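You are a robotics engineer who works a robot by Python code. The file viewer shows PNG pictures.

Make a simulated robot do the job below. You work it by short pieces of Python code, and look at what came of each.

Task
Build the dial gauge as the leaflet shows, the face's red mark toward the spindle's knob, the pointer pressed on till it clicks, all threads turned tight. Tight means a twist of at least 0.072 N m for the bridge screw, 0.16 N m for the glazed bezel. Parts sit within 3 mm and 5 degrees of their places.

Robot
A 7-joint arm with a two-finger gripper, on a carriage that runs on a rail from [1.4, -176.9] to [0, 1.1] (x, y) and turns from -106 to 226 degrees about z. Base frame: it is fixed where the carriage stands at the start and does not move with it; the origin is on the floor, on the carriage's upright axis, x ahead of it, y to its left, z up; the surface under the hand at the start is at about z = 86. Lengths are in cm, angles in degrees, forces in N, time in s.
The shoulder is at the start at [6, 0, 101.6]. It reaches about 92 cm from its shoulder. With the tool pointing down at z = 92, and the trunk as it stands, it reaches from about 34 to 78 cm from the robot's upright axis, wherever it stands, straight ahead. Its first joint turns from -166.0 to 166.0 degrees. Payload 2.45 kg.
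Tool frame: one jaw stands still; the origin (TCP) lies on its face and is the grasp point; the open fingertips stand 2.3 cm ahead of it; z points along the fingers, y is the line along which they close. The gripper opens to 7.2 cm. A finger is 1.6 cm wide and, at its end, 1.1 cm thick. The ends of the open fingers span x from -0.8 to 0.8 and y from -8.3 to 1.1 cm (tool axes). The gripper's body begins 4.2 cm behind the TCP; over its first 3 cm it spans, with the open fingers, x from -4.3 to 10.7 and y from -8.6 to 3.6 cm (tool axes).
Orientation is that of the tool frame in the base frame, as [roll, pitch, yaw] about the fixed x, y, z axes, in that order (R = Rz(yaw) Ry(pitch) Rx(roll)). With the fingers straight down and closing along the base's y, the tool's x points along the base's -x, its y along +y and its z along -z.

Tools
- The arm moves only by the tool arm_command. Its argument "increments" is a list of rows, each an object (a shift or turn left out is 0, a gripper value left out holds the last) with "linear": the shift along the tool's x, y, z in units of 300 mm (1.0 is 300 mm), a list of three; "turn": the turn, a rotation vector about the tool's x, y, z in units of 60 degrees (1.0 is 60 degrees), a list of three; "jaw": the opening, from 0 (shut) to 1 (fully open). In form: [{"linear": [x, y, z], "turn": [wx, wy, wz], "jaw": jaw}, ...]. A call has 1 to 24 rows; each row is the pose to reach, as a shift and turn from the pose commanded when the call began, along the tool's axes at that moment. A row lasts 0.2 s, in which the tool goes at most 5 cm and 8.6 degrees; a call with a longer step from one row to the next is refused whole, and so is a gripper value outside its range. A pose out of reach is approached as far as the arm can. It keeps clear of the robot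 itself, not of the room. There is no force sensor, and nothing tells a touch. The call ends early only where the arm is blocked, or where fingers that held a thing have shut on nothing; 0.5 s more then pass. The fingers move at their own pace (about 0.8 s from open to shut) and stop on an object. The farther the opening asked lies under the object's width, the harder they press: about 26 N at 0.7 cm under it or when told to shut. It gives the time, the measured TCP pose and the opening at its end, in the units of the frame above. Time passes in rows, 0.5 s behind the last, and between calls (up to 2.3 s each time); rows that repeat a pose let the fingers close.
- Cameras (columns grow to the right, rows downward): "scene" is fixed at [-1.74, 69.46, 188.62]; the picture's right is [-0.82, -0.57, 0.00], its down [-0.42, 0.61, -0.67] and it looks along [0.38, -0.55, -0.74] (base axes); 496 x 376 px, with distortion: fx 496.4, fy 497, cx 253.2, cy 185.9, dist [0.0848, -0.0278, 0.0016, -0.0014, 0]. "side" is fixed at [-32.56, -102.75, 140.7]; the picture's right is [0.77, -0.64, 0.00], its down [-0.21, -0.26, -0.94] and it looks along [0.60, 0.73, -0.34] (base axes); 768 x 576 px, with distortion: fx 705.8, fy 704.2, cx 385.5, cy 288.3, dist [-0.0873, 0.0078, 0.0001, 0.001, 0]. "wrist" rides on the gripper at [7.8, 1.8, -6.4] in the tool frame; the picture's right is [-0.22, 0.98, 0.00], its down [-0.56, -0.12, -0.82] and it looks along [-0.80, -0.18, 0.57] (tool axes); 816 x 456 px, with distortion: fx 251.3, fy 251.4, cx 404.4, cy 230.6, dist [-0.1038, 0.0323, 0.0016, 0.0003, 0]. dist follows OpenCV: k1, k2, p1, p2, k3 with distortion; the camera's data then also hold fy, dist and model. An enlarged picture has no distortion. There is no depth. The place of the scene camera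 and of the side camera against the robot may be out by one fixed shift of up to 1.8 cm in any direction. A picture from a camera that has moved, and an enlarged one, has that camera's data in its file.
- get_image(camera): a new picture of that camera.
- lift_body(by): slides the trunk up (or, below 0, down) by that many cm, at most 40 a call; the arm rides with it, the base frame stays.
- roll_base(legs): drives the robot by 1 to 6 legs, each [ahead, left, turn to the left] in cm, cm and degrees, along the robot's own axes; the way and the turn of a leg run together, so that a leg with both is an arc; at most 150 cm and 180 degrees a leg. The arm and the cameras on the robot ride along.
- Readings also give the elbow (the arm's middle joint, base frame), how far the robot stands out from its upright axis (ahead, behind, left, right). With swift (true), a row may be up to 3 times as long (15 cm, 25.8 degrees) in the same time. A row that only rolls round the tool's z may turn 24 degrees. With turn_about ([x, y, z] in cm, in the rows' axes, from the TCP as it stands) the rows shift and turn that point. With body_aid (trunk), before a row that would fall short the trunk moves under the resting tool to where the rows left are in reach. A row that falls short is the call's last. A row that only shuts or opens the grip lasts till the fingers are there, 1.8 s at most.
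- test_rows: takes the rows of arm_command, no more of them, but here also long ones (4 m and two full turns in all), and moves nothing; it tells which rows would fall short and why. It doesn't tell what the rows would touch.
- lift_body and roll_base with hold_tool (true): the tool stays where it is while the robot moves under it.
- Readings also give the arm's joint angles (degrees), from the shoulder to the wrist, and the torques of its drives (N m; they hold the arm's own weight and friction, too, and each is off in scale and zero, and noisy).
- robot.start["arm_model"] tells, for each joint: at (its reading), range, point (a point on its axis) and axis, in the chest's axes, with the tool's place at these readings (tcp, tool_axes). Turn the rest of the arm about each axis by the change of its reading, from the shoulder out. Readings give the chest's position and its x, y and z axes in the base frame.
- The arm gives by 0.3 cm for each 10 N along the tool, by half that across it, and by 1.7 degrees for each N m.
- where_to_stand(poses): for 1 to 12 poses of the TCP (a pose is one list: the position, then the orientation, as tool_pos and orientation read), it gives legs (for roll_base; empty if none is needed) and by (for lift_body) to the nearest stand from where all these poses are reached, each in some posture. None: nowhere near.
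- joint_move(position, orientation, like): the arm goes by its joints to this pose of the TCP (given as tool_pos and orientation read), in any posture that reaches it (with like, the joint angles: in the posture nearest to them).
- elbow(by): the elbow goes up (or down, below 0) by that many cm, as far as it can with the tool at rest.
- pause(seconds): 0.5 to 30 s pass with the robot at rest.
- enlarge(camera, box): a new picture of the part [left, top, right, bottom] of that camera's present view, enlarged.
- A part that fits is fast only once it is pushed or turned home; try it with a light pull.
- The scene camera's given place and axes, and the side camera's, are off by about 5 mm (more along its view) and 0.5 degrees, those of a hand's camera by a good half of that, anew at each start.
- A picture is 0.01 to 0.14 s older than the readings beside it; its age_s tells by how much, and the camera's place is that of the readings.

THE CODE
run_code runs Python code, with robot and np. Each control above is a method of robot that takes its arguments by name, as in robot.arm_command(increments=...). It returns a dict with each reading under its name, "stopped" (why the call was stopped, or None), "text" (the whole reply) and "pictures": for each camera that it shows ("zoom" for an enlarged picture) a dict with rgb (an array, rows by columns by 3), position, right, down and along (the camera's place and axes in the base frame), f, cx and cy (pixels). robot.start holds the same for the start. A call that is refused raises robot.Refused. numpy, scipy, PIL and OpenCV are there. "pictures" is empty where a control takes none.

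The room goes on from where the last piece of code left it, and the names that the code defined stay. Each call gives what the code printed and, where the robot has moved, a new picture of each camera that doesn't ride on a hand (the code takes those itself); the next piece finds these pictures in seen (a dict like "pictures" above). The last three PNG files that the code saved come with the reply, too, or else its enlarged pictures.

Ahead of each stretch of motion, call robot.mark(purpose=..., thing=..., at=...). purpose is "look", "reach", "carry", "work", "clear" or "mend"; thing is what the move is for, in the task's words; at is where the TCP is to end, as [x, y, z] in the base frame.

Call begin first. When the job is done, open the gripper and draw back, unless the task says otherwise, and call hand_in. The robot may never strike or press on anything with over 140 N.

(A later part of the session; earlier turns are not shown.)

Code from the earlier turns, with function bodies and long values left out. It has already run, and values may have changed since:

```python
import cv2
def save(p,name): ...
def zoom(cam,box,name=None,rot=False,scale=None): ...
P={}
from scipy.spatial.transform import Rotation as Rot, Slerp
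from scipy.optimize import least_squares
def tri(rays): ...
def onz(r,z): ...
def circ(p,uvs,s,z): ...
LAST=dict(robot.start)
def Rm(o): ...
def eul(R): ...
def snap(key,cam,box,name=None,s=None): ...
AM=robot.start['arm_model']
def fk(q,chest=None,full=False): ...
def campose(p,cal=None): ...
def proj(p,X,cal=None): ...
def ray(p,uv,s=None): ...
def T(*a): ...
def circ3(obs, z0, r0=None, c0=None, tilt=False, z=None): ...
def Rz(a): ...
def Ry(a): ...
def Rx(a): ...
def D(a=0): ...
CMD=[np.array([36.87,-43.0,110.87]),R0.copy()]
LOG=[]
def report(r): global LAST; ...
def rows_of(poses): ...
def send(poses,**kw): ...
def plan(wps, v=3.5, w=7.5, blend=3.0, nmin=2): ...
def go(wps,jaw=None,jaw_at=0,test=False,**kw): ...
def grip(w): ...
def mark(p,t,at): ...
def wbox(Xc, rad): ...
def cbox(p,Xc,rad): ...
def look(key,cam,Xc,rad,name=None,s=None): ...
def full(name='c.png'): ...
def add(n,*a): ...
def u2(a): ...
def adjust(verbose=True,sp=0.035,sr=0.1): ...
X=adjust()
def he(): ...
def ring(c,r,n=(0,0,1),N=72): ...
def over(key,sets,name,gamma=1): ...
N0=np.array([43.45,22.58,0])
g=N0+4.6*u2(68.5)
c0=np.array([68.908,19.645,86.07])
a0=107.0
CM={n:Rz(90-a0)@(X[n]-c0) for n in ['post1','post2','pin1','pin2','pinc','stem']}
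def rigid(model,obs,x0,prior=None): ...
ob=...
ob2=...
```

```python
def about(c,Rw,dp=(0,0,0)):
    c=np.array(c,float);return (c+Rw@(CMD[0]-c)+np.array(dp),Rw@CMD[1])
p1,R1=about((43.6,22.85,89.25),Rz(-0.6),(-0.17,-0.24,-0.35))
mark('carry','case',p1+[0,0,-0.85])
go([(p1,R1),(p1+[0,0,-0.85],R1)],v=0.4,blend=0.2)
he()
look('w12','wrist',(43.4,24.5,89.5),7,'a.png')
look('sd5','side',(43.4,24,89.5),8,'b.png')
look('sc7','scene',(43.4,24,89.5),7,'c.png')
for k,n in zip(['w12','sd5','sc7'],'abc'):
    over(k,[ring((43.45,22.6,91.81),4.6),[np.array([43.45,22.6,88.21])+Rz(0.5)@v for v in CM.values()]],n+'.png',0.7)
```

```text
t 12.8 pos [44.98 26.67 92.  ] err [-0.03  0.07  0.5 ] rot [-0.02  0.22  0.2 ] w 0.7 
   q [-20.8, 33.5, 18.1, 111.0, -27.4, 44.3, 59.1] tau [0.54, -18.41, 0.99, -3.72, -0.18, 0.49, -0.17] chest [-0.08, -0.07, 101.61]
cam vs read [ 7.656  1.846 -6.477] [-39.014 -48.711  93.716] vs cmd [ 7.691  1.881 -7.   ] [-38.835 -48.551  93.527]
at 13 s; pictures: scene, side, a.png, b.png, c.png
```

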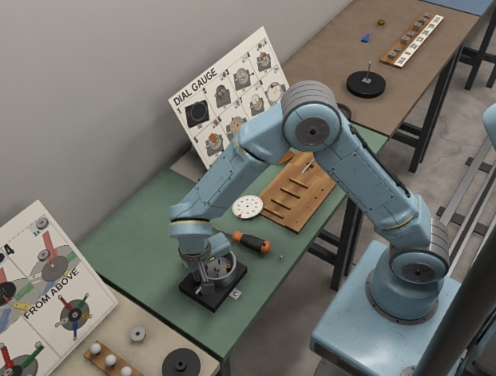

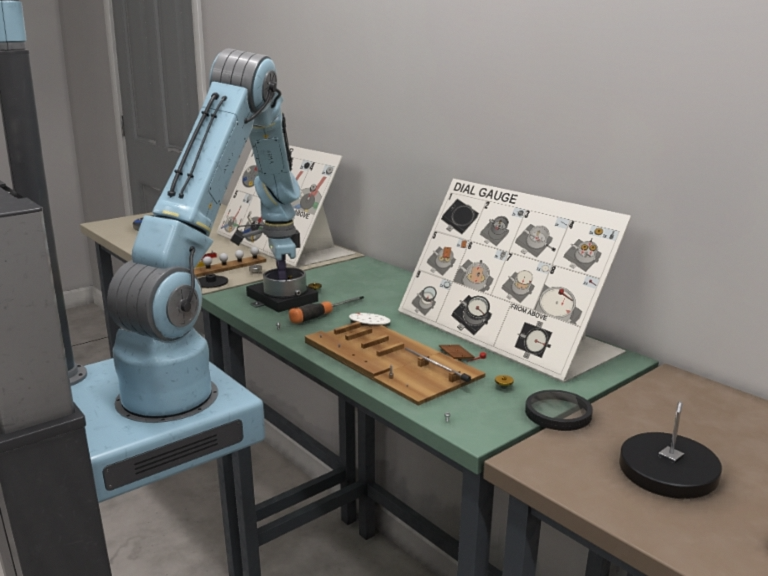

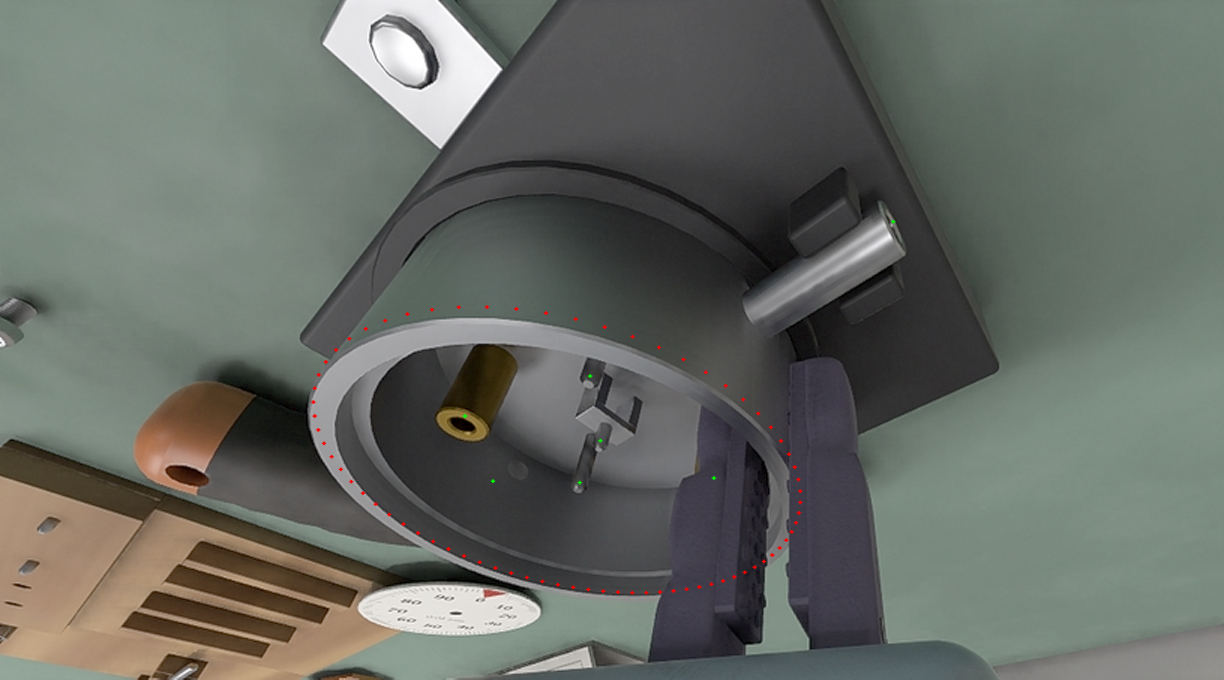

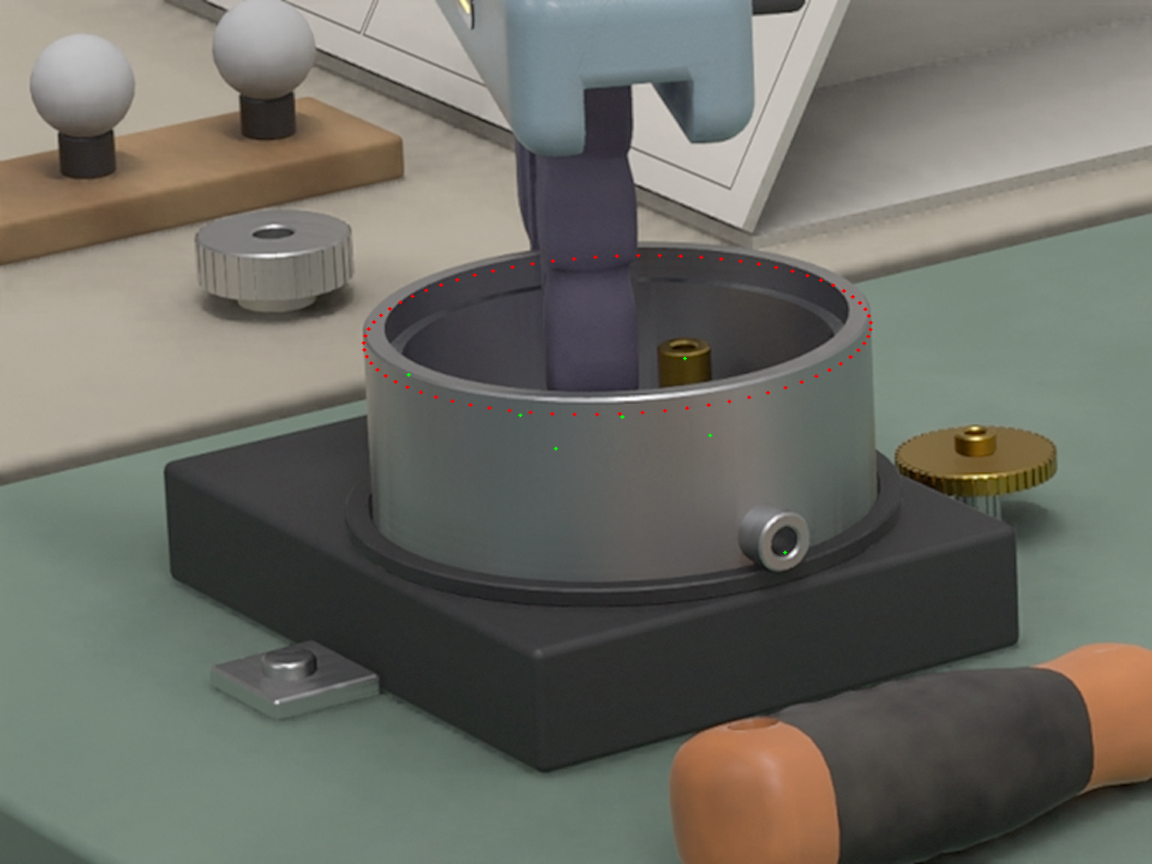

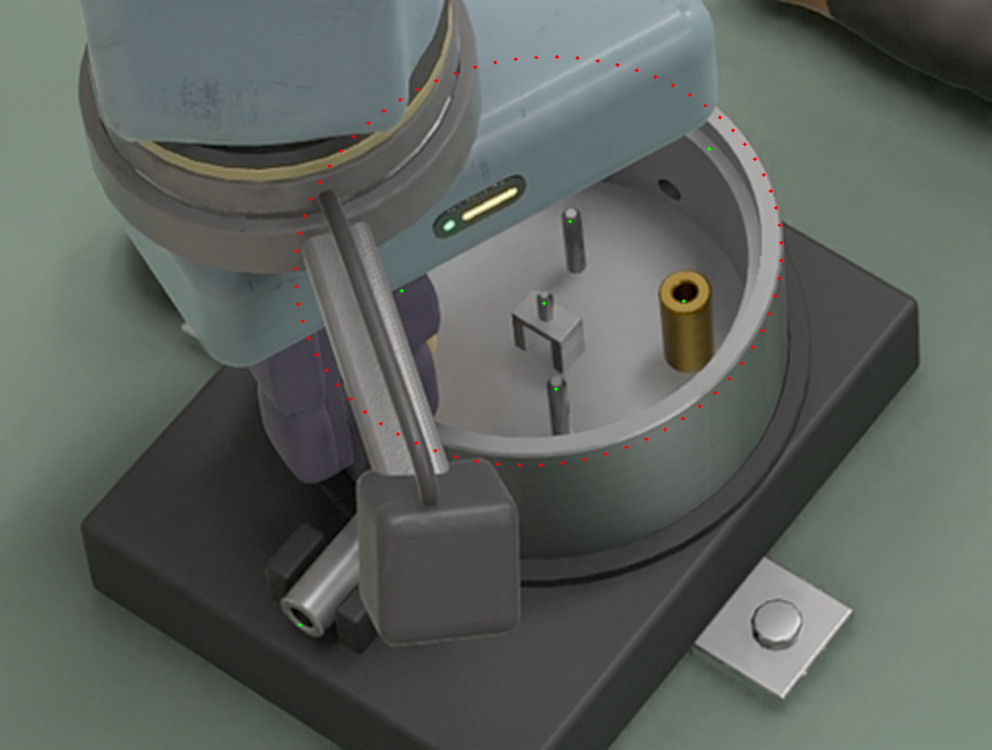

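```python
def gam(key,name,g=0.5): over(key,[],name,g)
look('w13','wrist',(39.3,22.5,88.5),3.5);gam('w13','a.png')
look('sd6','side',(43.4,22.6,88.8),5.3);gam('sd6','b.png')
look('sc8','scene',(41,23,88.8),4.5);gam('sc8','c.png')
def jac(q,chest=None):
    chest=np.array(LAST['chest position']) if chest is None else np.array(chest)
    R=np.eye(3);t=np.zeros(3);A=[];C=[]
    for i in range(7):
        a=np.array(AM['axis'][i]);a/=np.linalg.norm(a);c=np.array(AM['point'][i])
        C.append(R@c+t);A.append(R@a)
        Ri=Rot.from_rotvec(a*np.radians(q[i]-AM['at'][i])).as_matrix();t=R@(c-Ri@c)+t;R=R@Ri
    p=R@np.array(AM['tcp'])+t
    return np.array([np.r_[np.cross(a,p-c)/100,a] for a,c in zip(A,C)])
def wrench(i,j=-1):
    a,b=LOG[i][2],LOG[j][2];J=jac(b['joint angles']);d=np.array(b['joint torques'])-a['joint torques']
    w=1/np.array([.5,.5,.3,.3,.08,.08,.05])
    return -np.linalg.lstsq(J*w[:,None],d*w,rcond=None)[0].round(2)
print(wrench(-2))
ob=[('post2','sc7',(685,290)),('pinc','sc7',(544,294)),('pin2','sc7',(571,213)),('pin1','sc7',(556,380)),('stem','sc7',(302,617)),('bush','sd5',(784,541)),('post1','sd5',(684,345))]
print(rigid(CM,ob,np.array([43.6,22.8,89.3,0,0,0])))
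```

```text
[ 4.81  4.79 14.21 -0.49  0.7  -0.1 ]
(array([43.401, 22.588, 88.481,  0.463,  0.81 ,  0.778]), array([-0.7,  0.7,  0.6,  0.4, -0.7,  0.1,  0.9, -0.8, -0.3, -0.7,  0.2, -0.5, -0.6,  0.7]))
at 13 s; pictures: a.png, b.png, c.png
```

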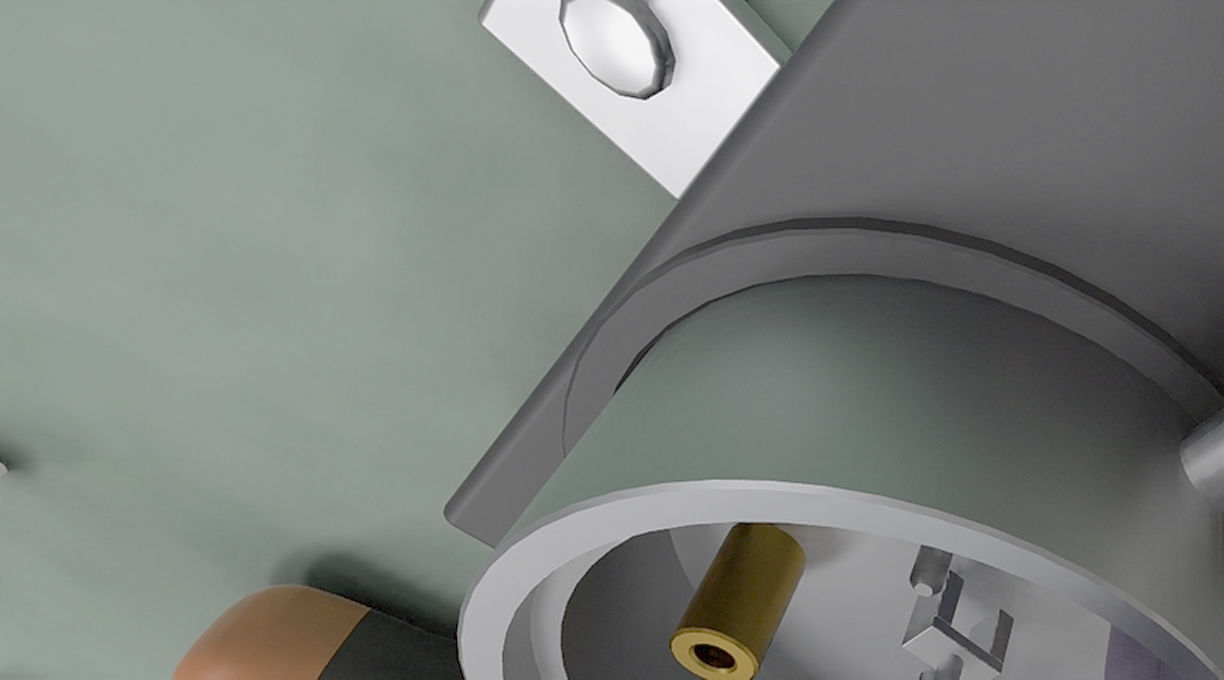

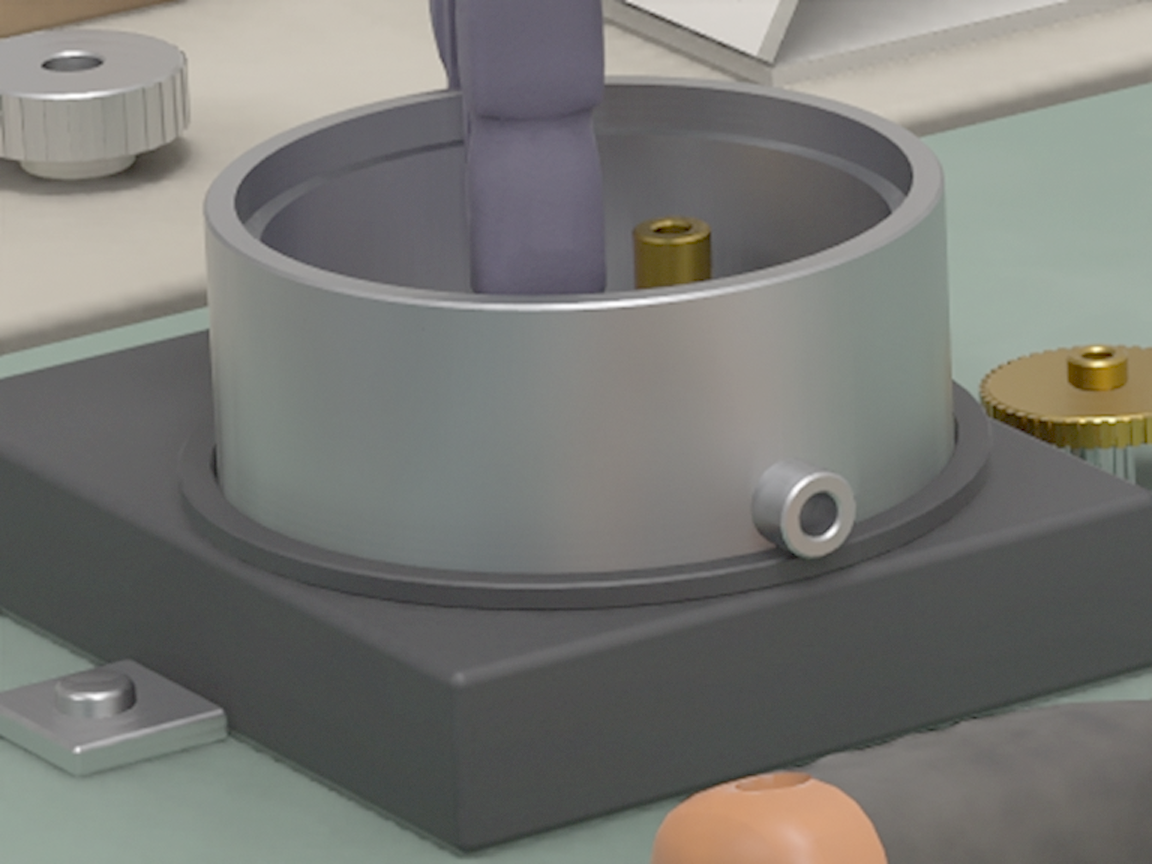

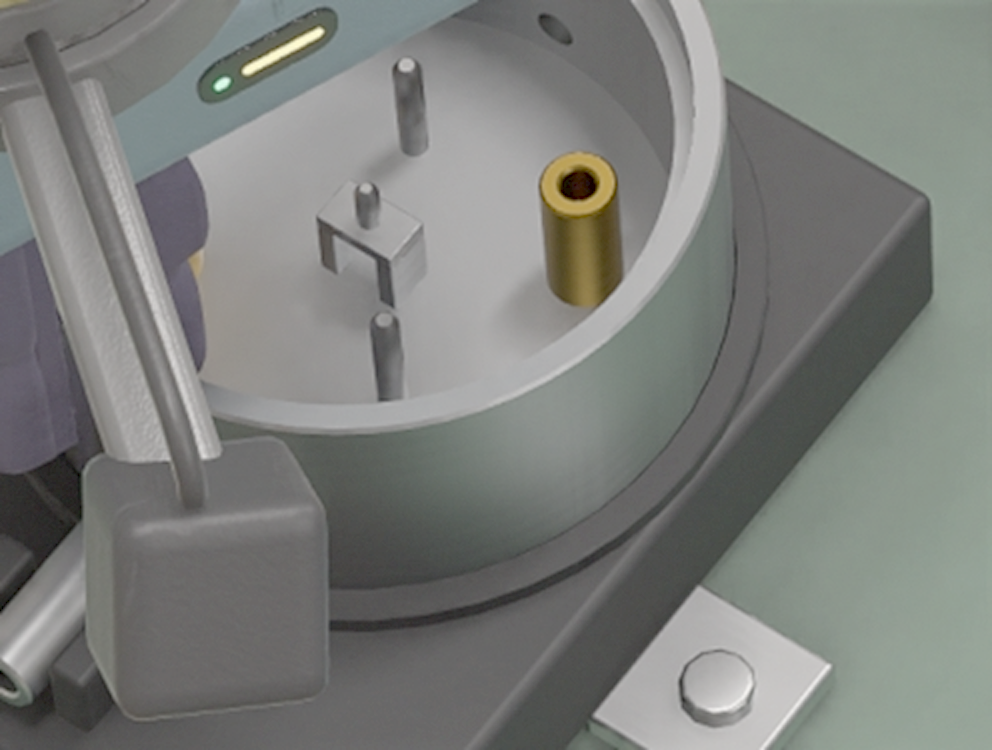

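```python
p=CMD[0].copy();R=CMD[1]
mark('carry','case',p+[0.1,0,0])
send([[p+[0.03,0,0.25],R],[p+[0.1,0.0,0.35],R],[p+[0.11,0.0,0.25],R],[p+[0.1,0.0,0.0],R]])
print(wrench(4))
look('sd7','side',(43.4,22.6,88.8),5.3);look('sc9','scene',(41,23,88.8),4.5)
for k,n in zip(['sd7','sc9'],'abc'):
    over(k,[ring((43.45,22.6,91.81),4.6),[np.array([43.45,22.6,88.21])+Rz(0.5)@v for v in CM.values()]],n+'.png',0.7)
```

```text
t 13.9 pos [45.   26.66 91.99] err [-0.11  0.06  0.49] rot [-0.02  0.22  0.1 ] w 0.7 
   q [-20.9, 33.6, 18.0, 111.0, -27.4, 44.3, 59.1] tau [0.2, -18.07, 0.84, -5.36, -0.46, -0.04, -0.13] chest [-0.1, -0.08, 101.61]
[ 0.56  1.22 15.57  0.09  0.67 -0.06]
at 14 s; pictures: scene, side, a.png, b.png
```

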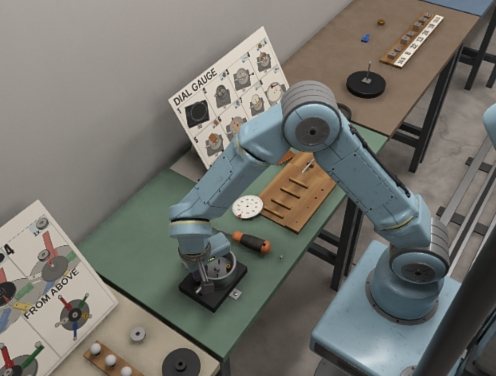

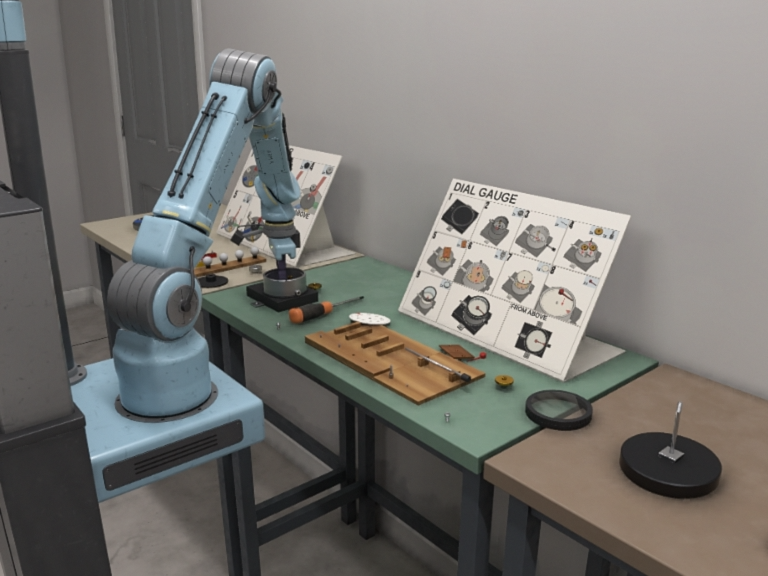

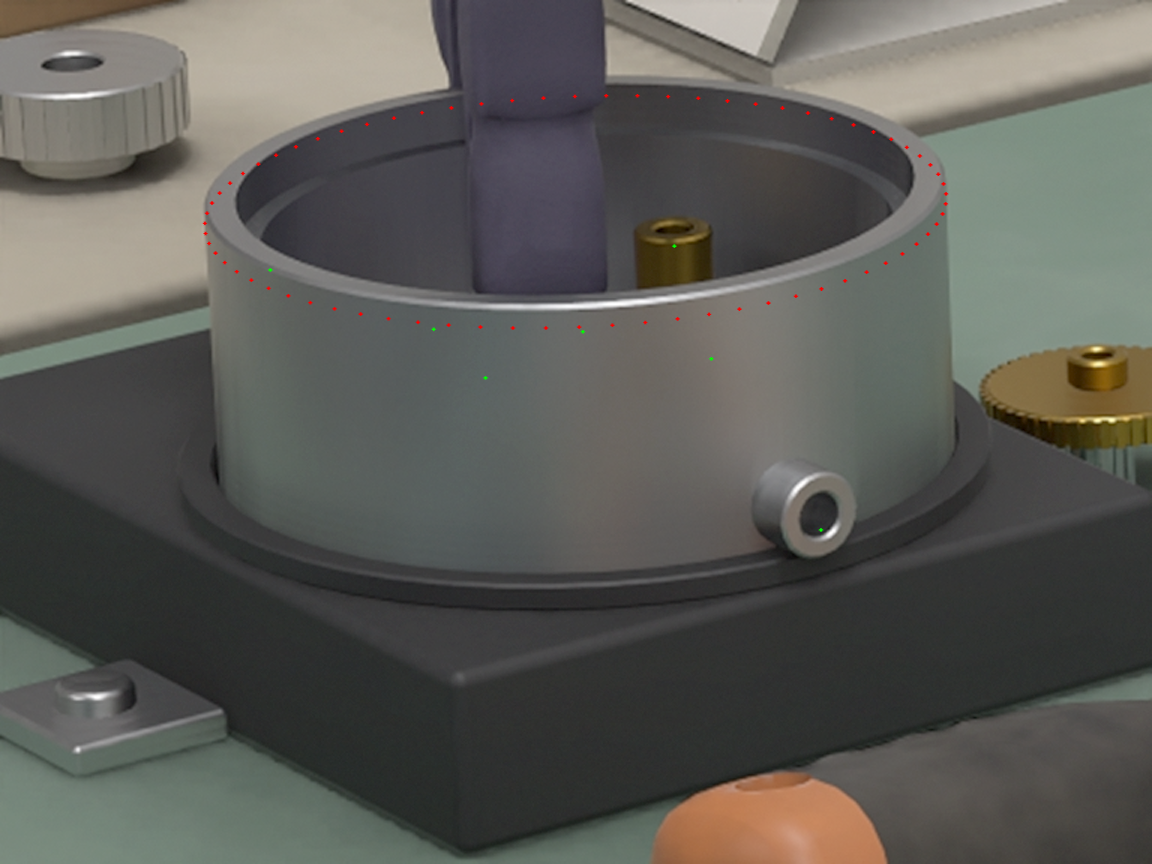

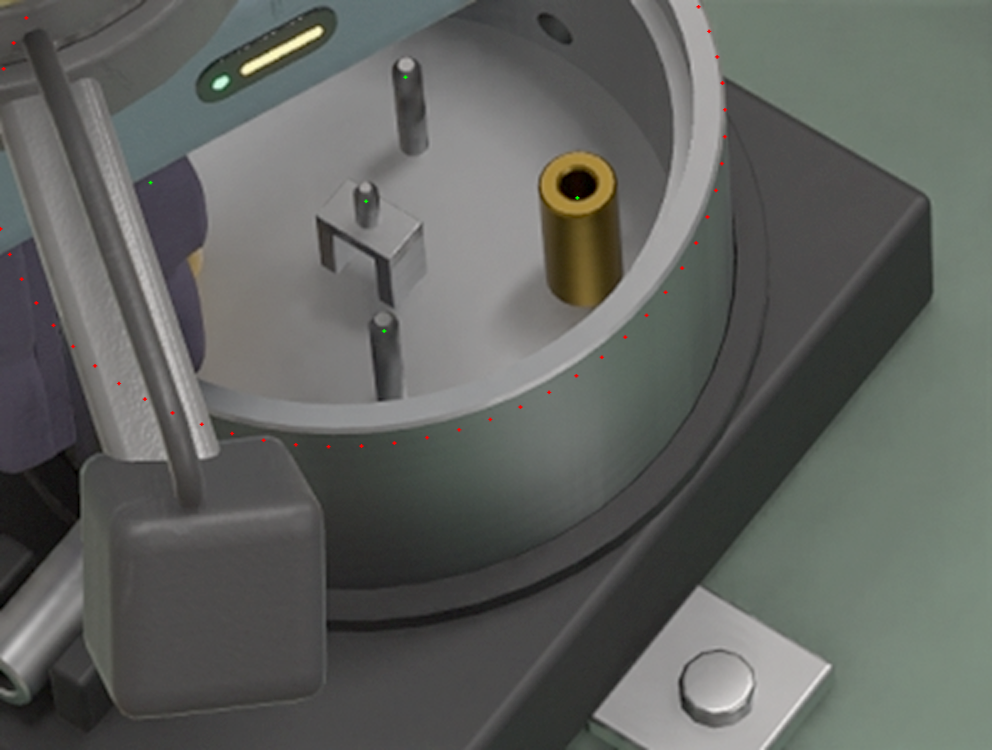

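```python
p=CMD[0].copy();R=CMD[1]
mark('carry','case',p+[0,-0.03,0])
send([[p+[0.0,-0.02,0.4],R],[p+[0.0,-0.03,0.65],R],[p+[0.0,-0.03,0.5],R],[p+[0.0,-0.03,0.25],R],[p+[0,-0.03,0.0],R]])
print(wrench(4))
look('sd7','side',(43.4,22.6,88.8),5.3);look('sc9','scene',(41,23,88.8),4.5)
for k,n in zip(['sd7','sc9'],'abc'):
    over(k,[ring((43.45,22.6,91.81),4.6),[np.array([43.45,22.6,88.21])+Rz(0.5)@v for v in CM.values()]],n+'.png',0.7)
look('w13','wrist',(40.3,24.5,88.5),4.5);gam('w13','c.png')
```

```text
t 15.2 pos [45.03 26.66 91.99] err [-0.08  0.09  0.49] rot [-0.11  0.26  0.1 ] w 0.7 
   q [-21.0, 33.6, 17.9, 110.9, -27.3, 44.4, 59.1] tau [0.29, -18.28, 0.61, -5.5, -0.48, -0.03, -0.15] chest [-0.09, -0.08, 101.62]
[ 0.1   1.57 15.06  0.06  0.58 -0.08]
at 15 s; pictures: scene, side, a.png, b.png, c.png
```

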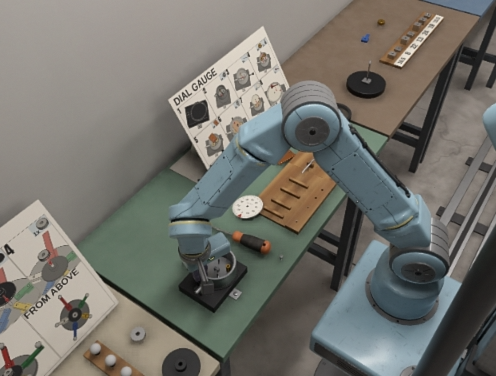

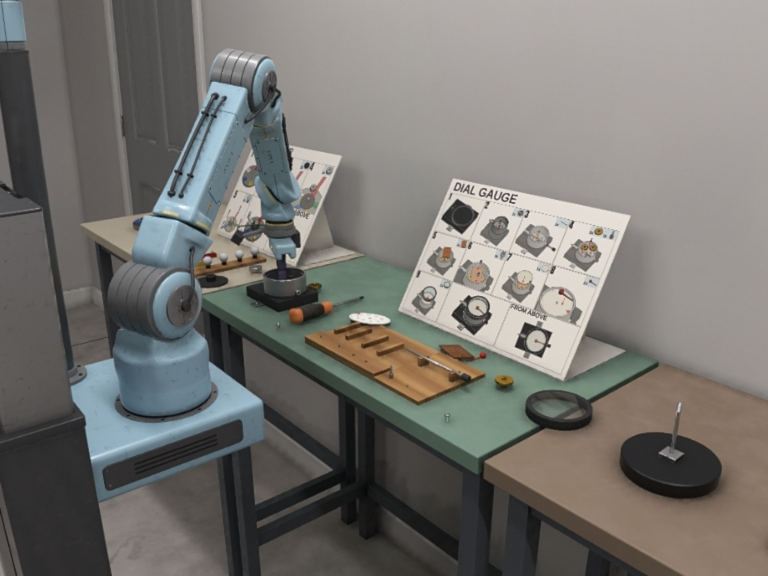

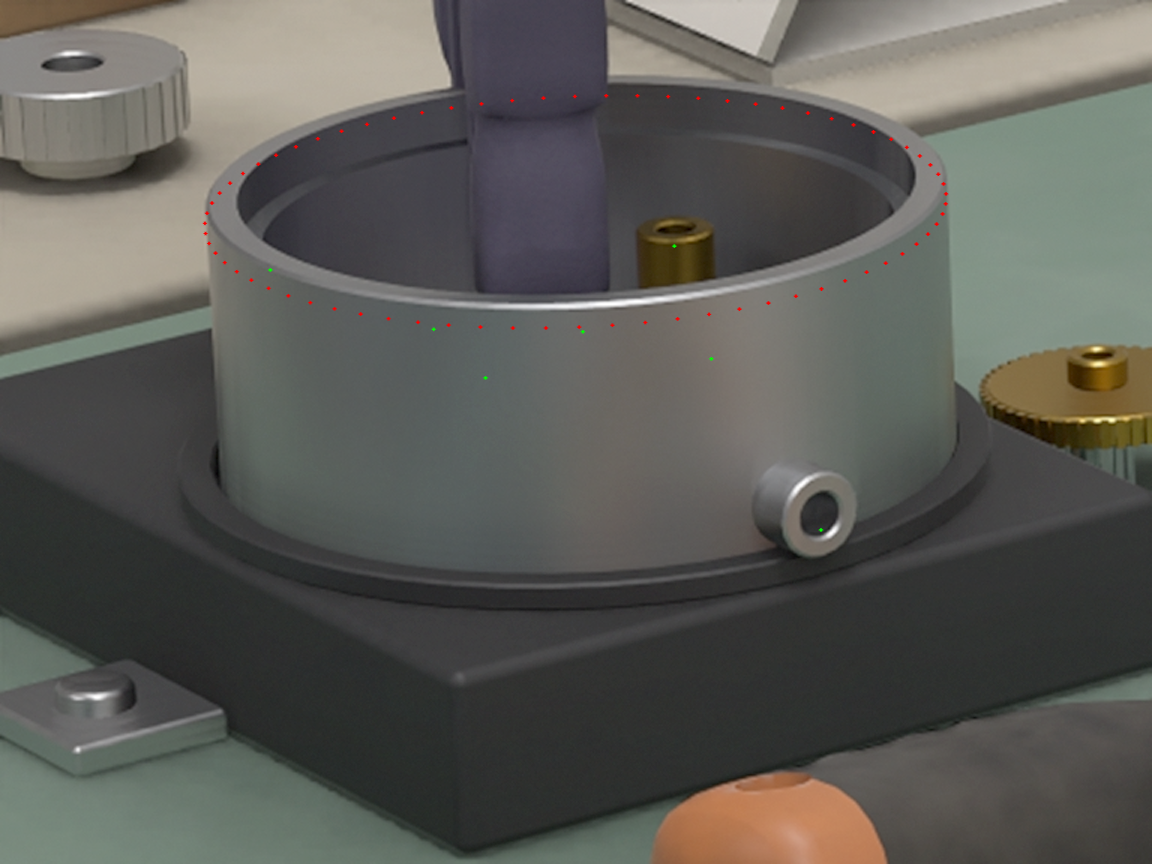

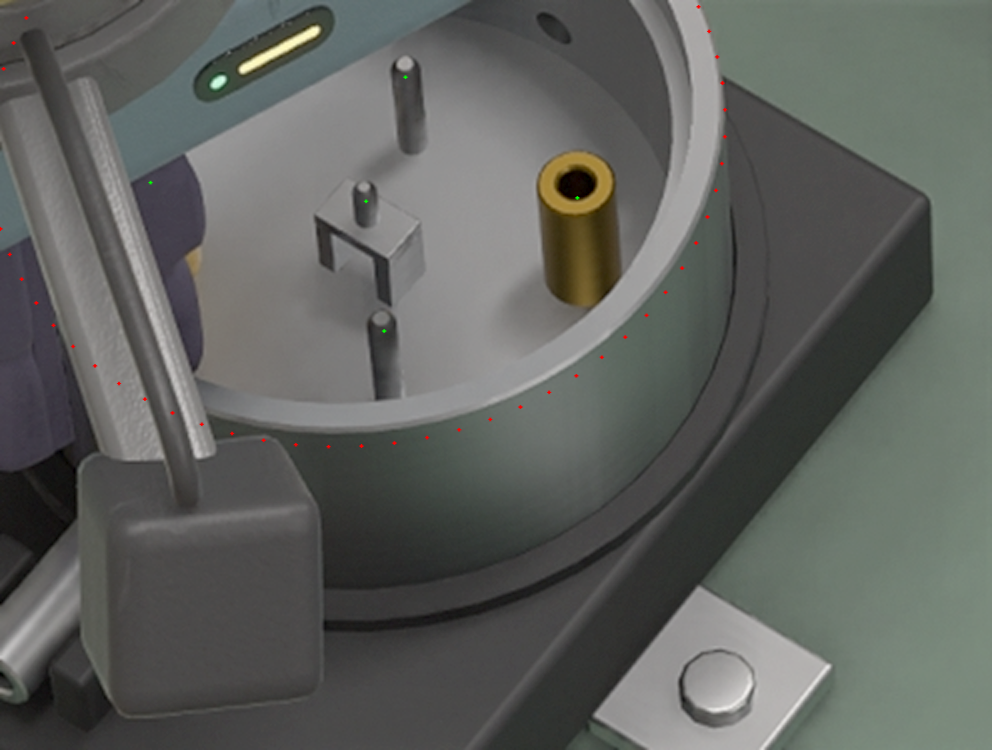

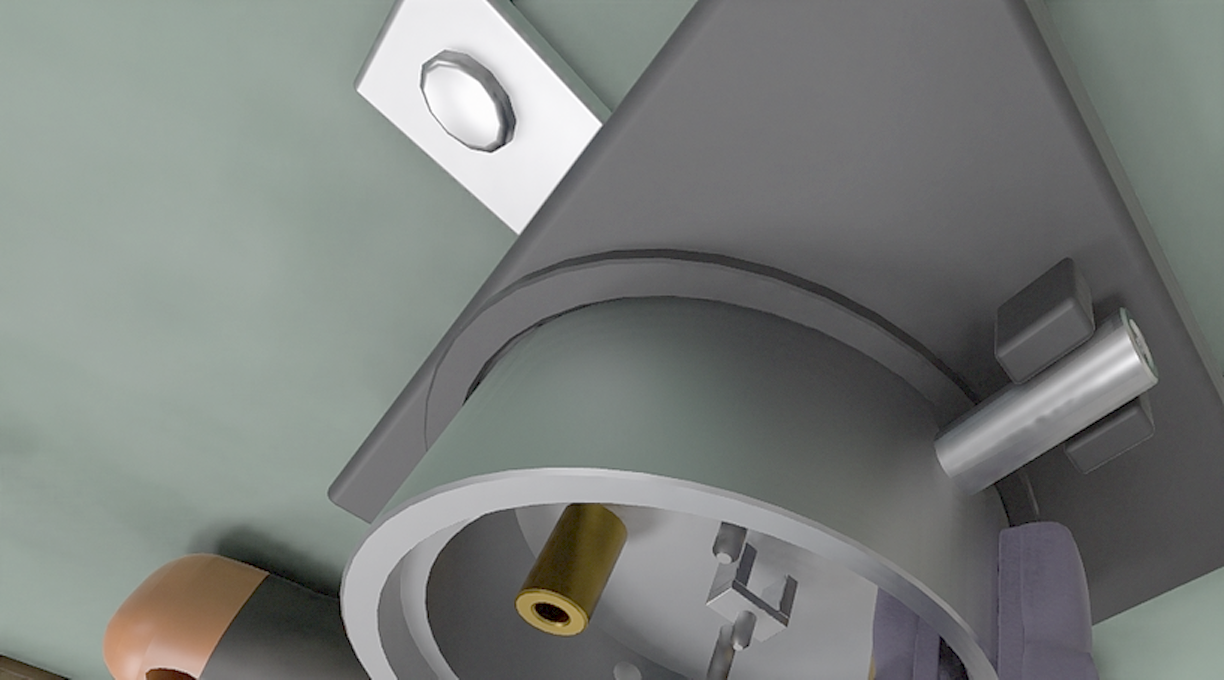

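```python
def zat(k,u,xy):
    o,d=ray(k,u);t=((np.array(xy[:2])-o[:2])@d[:2])/(d[:2]@d[:2]);return o+t*d
o,d=ray('sd6',(580,500));h=d[:2]/np.linalg.norm(d[:2]);Nn=np.array([43.45,22.6])
print('corner',zat('sd6',(460,680),X['b1']),zat('sd6',(464,853),X['b1']))
print('ring out',zat('sd6',(585,588),Nn-5.07*h),zat('sd6',(585,609),Nn-5.07*h),'in',zat('sd6',(585,573),Nn-4.66*h))
print('rim',zat('sd6',(580,309),Nn-4.6*h),zat('sd6',(620,77),Nn+4.6*h))
C2=np.array([43.62,22.87]);print('hover',zat('sd4',(620,357),C2-4.6*h),zat('sd4',(624,549),C2-4.6*h))
o,d=ray('sdc',(560,500));h2=d[:2]/np.linalg.norm(d[:2]);print('table',zat('sdc',(560,437),c0[:2]-4.6*h2),zat('sdc',(560,683),c0[:2]-4.6*h2))
def crop(key,c,r,name,g=0.6,k=4,sets=()):
    p=P[key];s=p['s'];M=np.array([[k*s,0,k*(s/2-.5-c[0]+r[0])],[0,k*s,k*(s/2-.5-c[1]+r[1])]],float)
    im=cv2.warpAffine(np.ascontiguousarray(p['rgb']),M,(int(2*r[0]*k),int(2*r[1]*k)),flags=cv2.INTER_CUBIC)
    im=(255*(im/255.)**g).astype(np.uint8)
    for i,S in enumerate(sets):
        for u in np.atleast_2d(proj(p,np.atleast_2d(S))):
            u=(u-c+np.array(r))*k
            if np.abs(u).max()<5000: cv2.circle(im,(int(round(u[0]*16)),int(round(u[1]*16))),24,[(255,0,0),(0,255,0),(0,200,255),(255,255,0),(255,0,255)][i%5],-1,cv2.LINE_AA,4)
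    if name: save(im,name)
    return im
crop('sd4',(620,560),(150,70),'a.png',0.45);crop('sd5',(620,560),(150,70),'b.png',0.45);crop('sds',(200,180),(200,130),'c.png',0.45,3)
```

```text
corner [38.389 17.431 88.209] [38.341 17.46  85.97 ]
ring out [40.729 18.32  88.594] [40.719 18.326 88.32 ] in [40.949 18.667 88.639]
rim [41.055 18.673 92.035] [46.373 26.204 92.042]
hover [41.247 18.929 92.759] [41.173 18.974 89.127]
table [65.977 16.1   89.662] [65.986 16.092 86.032]
at 15 s; pictures: a.png, b.png, c.png
```

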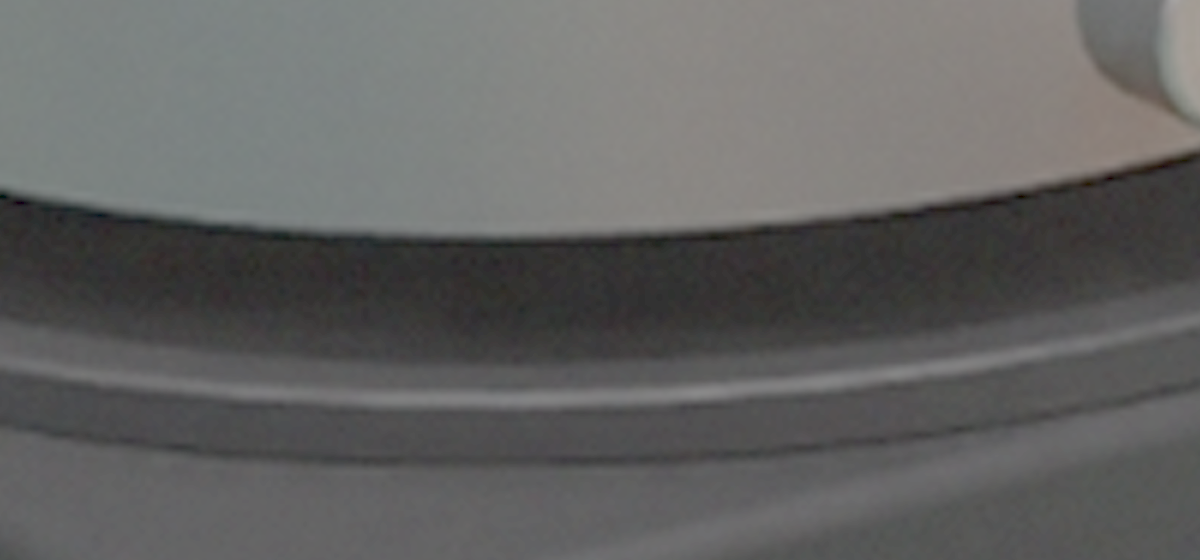

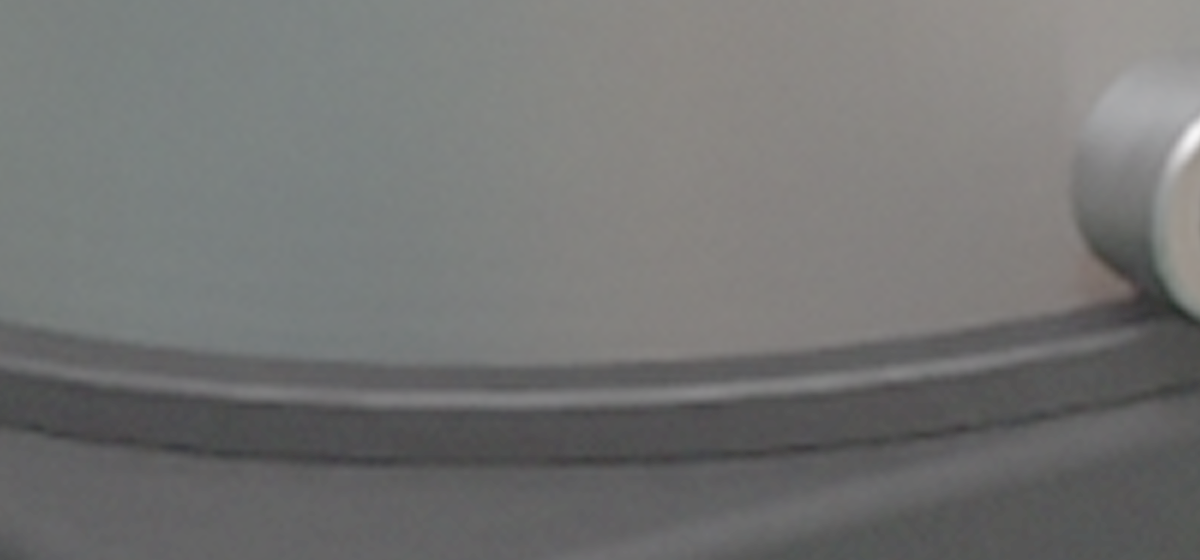

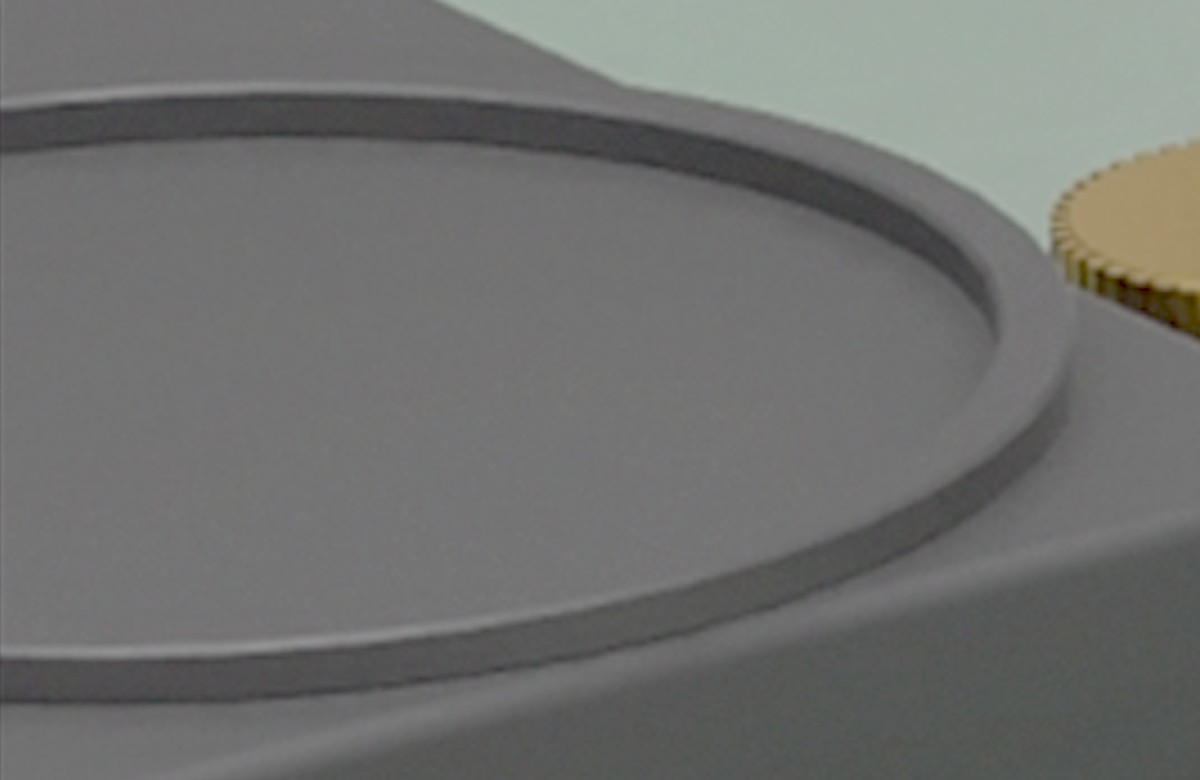

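```python
p1,R1=about((43.45,22.6,88.4),Rot.from_rotvec([-0.3,-0.6,-0.2],degrees=True).as_matrix(),(-0.05,0.02,-0.4))
mark('work','case',p1)
go([(p1,R1)],v=0.3)
print(wrench(4))
look('sd7','side',(43.4,22.6,88.8),5.3);look('sc9','scene',(41,23,88.8),4.5)
for k,n in zip(['sd7','sc9'],'abc'):
    over(k,[ring((43.45,22.6,91.95),4.6),[np.array([43.45,22.6,88.35])+Rz(0.5)@v for v in CM.values()]],n+'.png',0.7)
```

```text
t 16.2 pos [45.02 26.67 91.98] err [-0.02  0.07  0.88] rot [-0.07  0.21  0.1 ] w 0.7 
   q [-21.6, 33.4, 17.3, 111.1, -27.7, 43.7, 60.0] tau [0.31, -14.13, 0.64, -1.18, -0.28, 0.22, -0.03] chest [-0.11, 0.06, 101.72]
[ 7.34  5.32 24.87 -0.6   1.69  0.03]
at 16 s; pictures: scene, side, a.png, b.png
```

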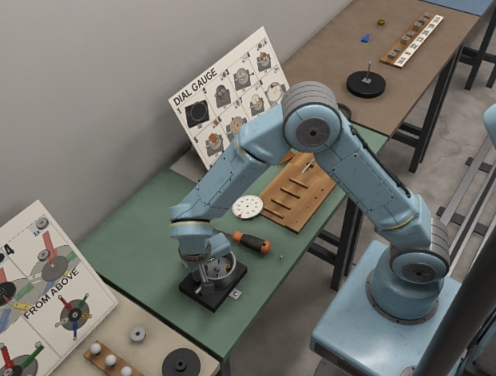

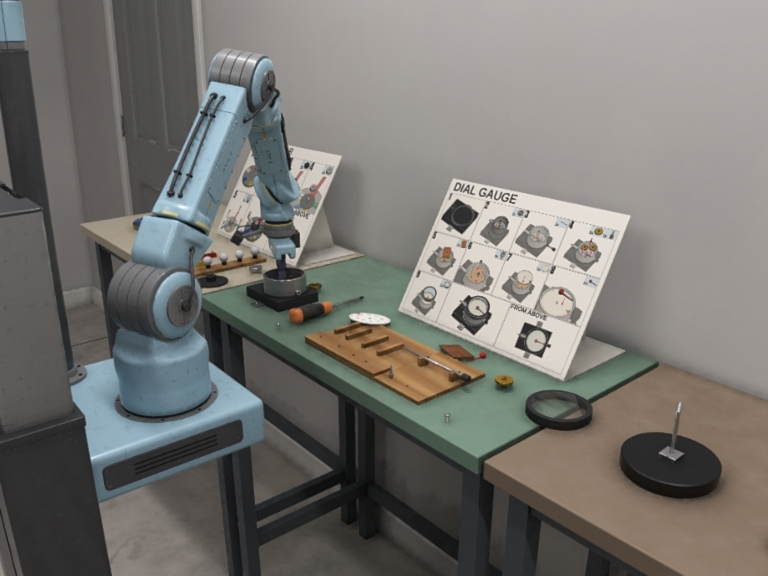

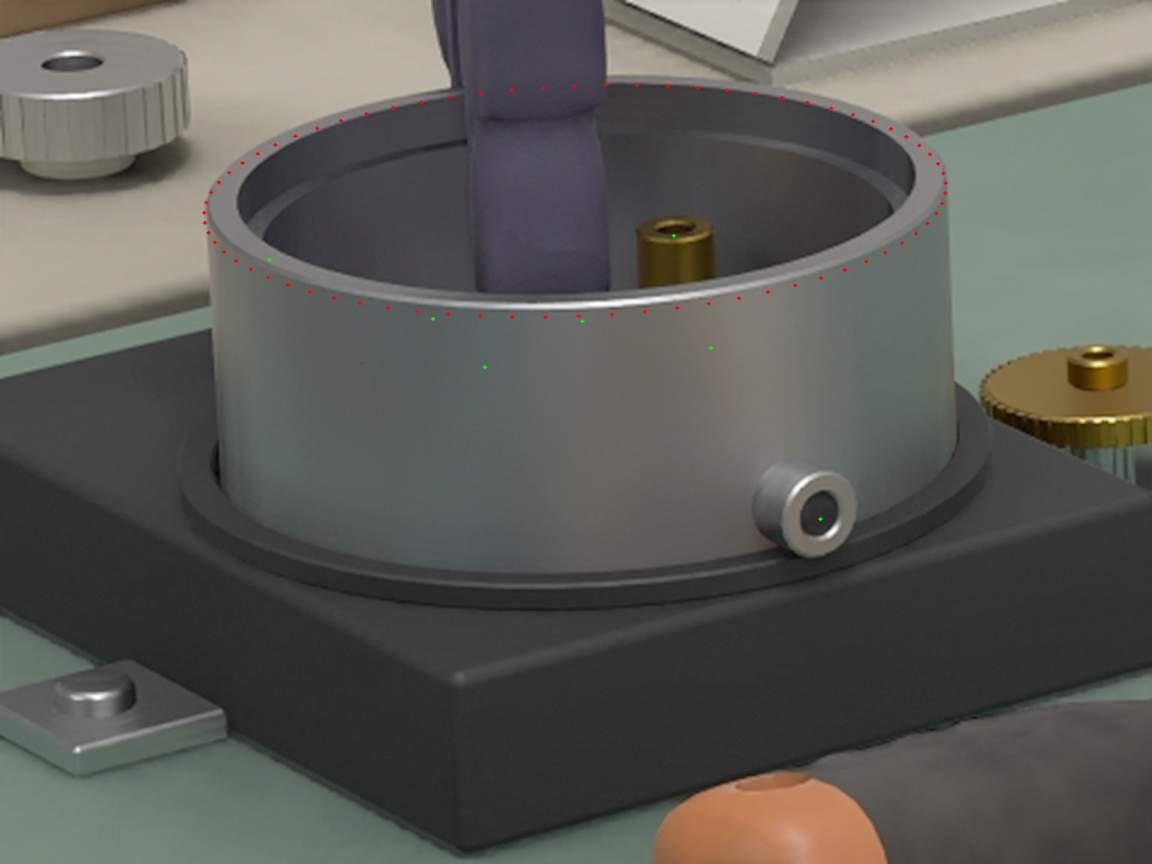

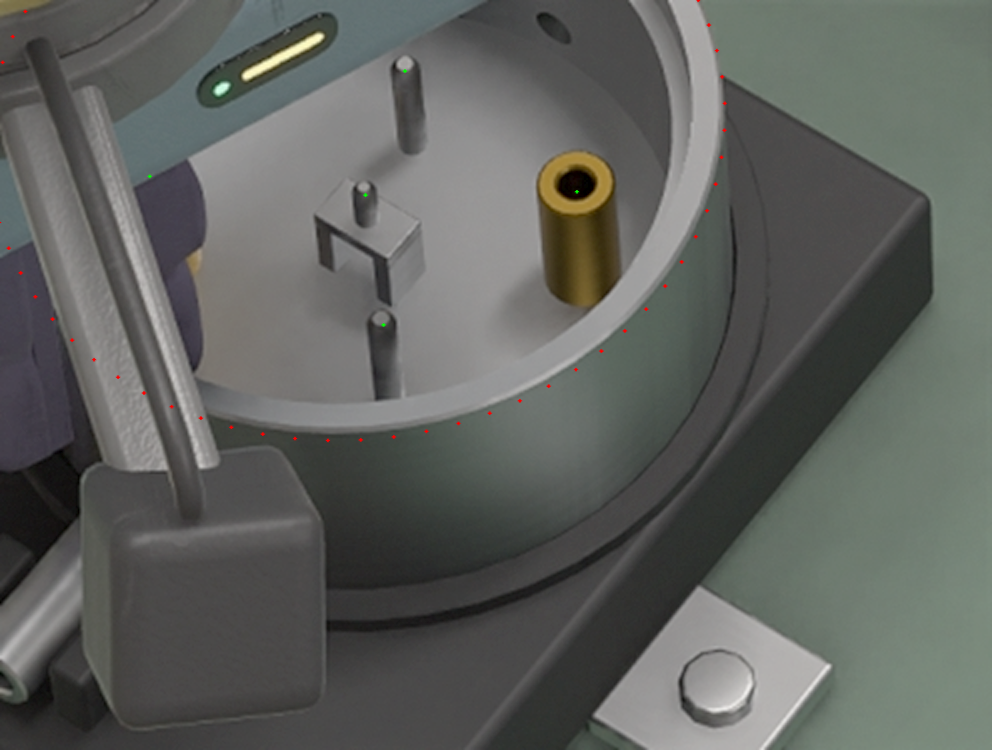

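```python
J1=T('sc3',(378,437),'sds',(655,377));print('junction',J1)
print('black',T('sc3',(112,339),'sds',(995,283)))
print('hole',T('sc3',(675,531),'sds',(200,409)))
SD0=X['sdtip'].copy();ax=(J1[0]-SD0);ax/=np.linalg.norm(ax);print(ax)
over('sc3',[[SD0+ax*t for t in range(0,23)]]+[ring(SD0+ax*t,1.5,ax,24) for t in (11,15,19.5)],'a.png')
over('sds',[[SD0+ax*t for t in range(0,23)]]+[ring(SD0+ax*t,1.5,ax,24) for t in (11,15,19.5)],'b.png')
p=CMD[0].copy();R=CMD[1]
mark('clear','case',p+[0,0,6])
send([[p+[0,0,0.75],R],[p+[0,0,0.8],R,1.5],[p+[0,0,0.8],R,1.5]])
G=SD0+ax*15
mark('reach','screwdriver',[G[0],G[1]+1.8,89])
o_=u2(68)*0.25
go([(p+o_+[0,0,1.1],R),(p+o_+[0,0,6.5],R),((G[0]-0.2,G[1]+1.9,97),D(6))],jaw=4.2,jaw_at=0.6,v=2.5,blend=2)
look('w14','wrist',(44,15,88),10,'c.png')
```

```text
junction (array([47.573, 11.035, 87.078]), [0.133, 0.133])
black (array([55.798, 12.24 , 86.547]), [0.046, 0.046])
hole (array([38.312, 10.338, 89.058]), [0.0, 0.0])
[-0.988 -0.142  0.067]
t 17.0 pos [45.01 26.68 91.96] err [-0.03  0.08  0.06] rot [0.07 0.04 0.  ] w 1.46 
   q [-21.6, 33.2, 17.2, 111.4, -27.6, 43.5, 60.2] tau [0.27, -22.79, 1.57, -6.25, -0.08, 0.39, -0.11] chest [-0.08, -0.01, 101.52]
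t 19.6 pos [42.13 12.05 97.08] err [-0.09 -0.14  0.08] rot [ 0.19  0.12 -0.1 ] w 4.15 
   q [4.1, 19.4, 26.9, 126.3, -25.2, 43.1, 15.7] tau [-0.35, -17.9, 1.94, -8.16, -0.08, 0.09, -0.05] chest [-0.08, -0.02, 101.54]
at 20 s; pictures: scene, side, a.png, b.png, c.png
```

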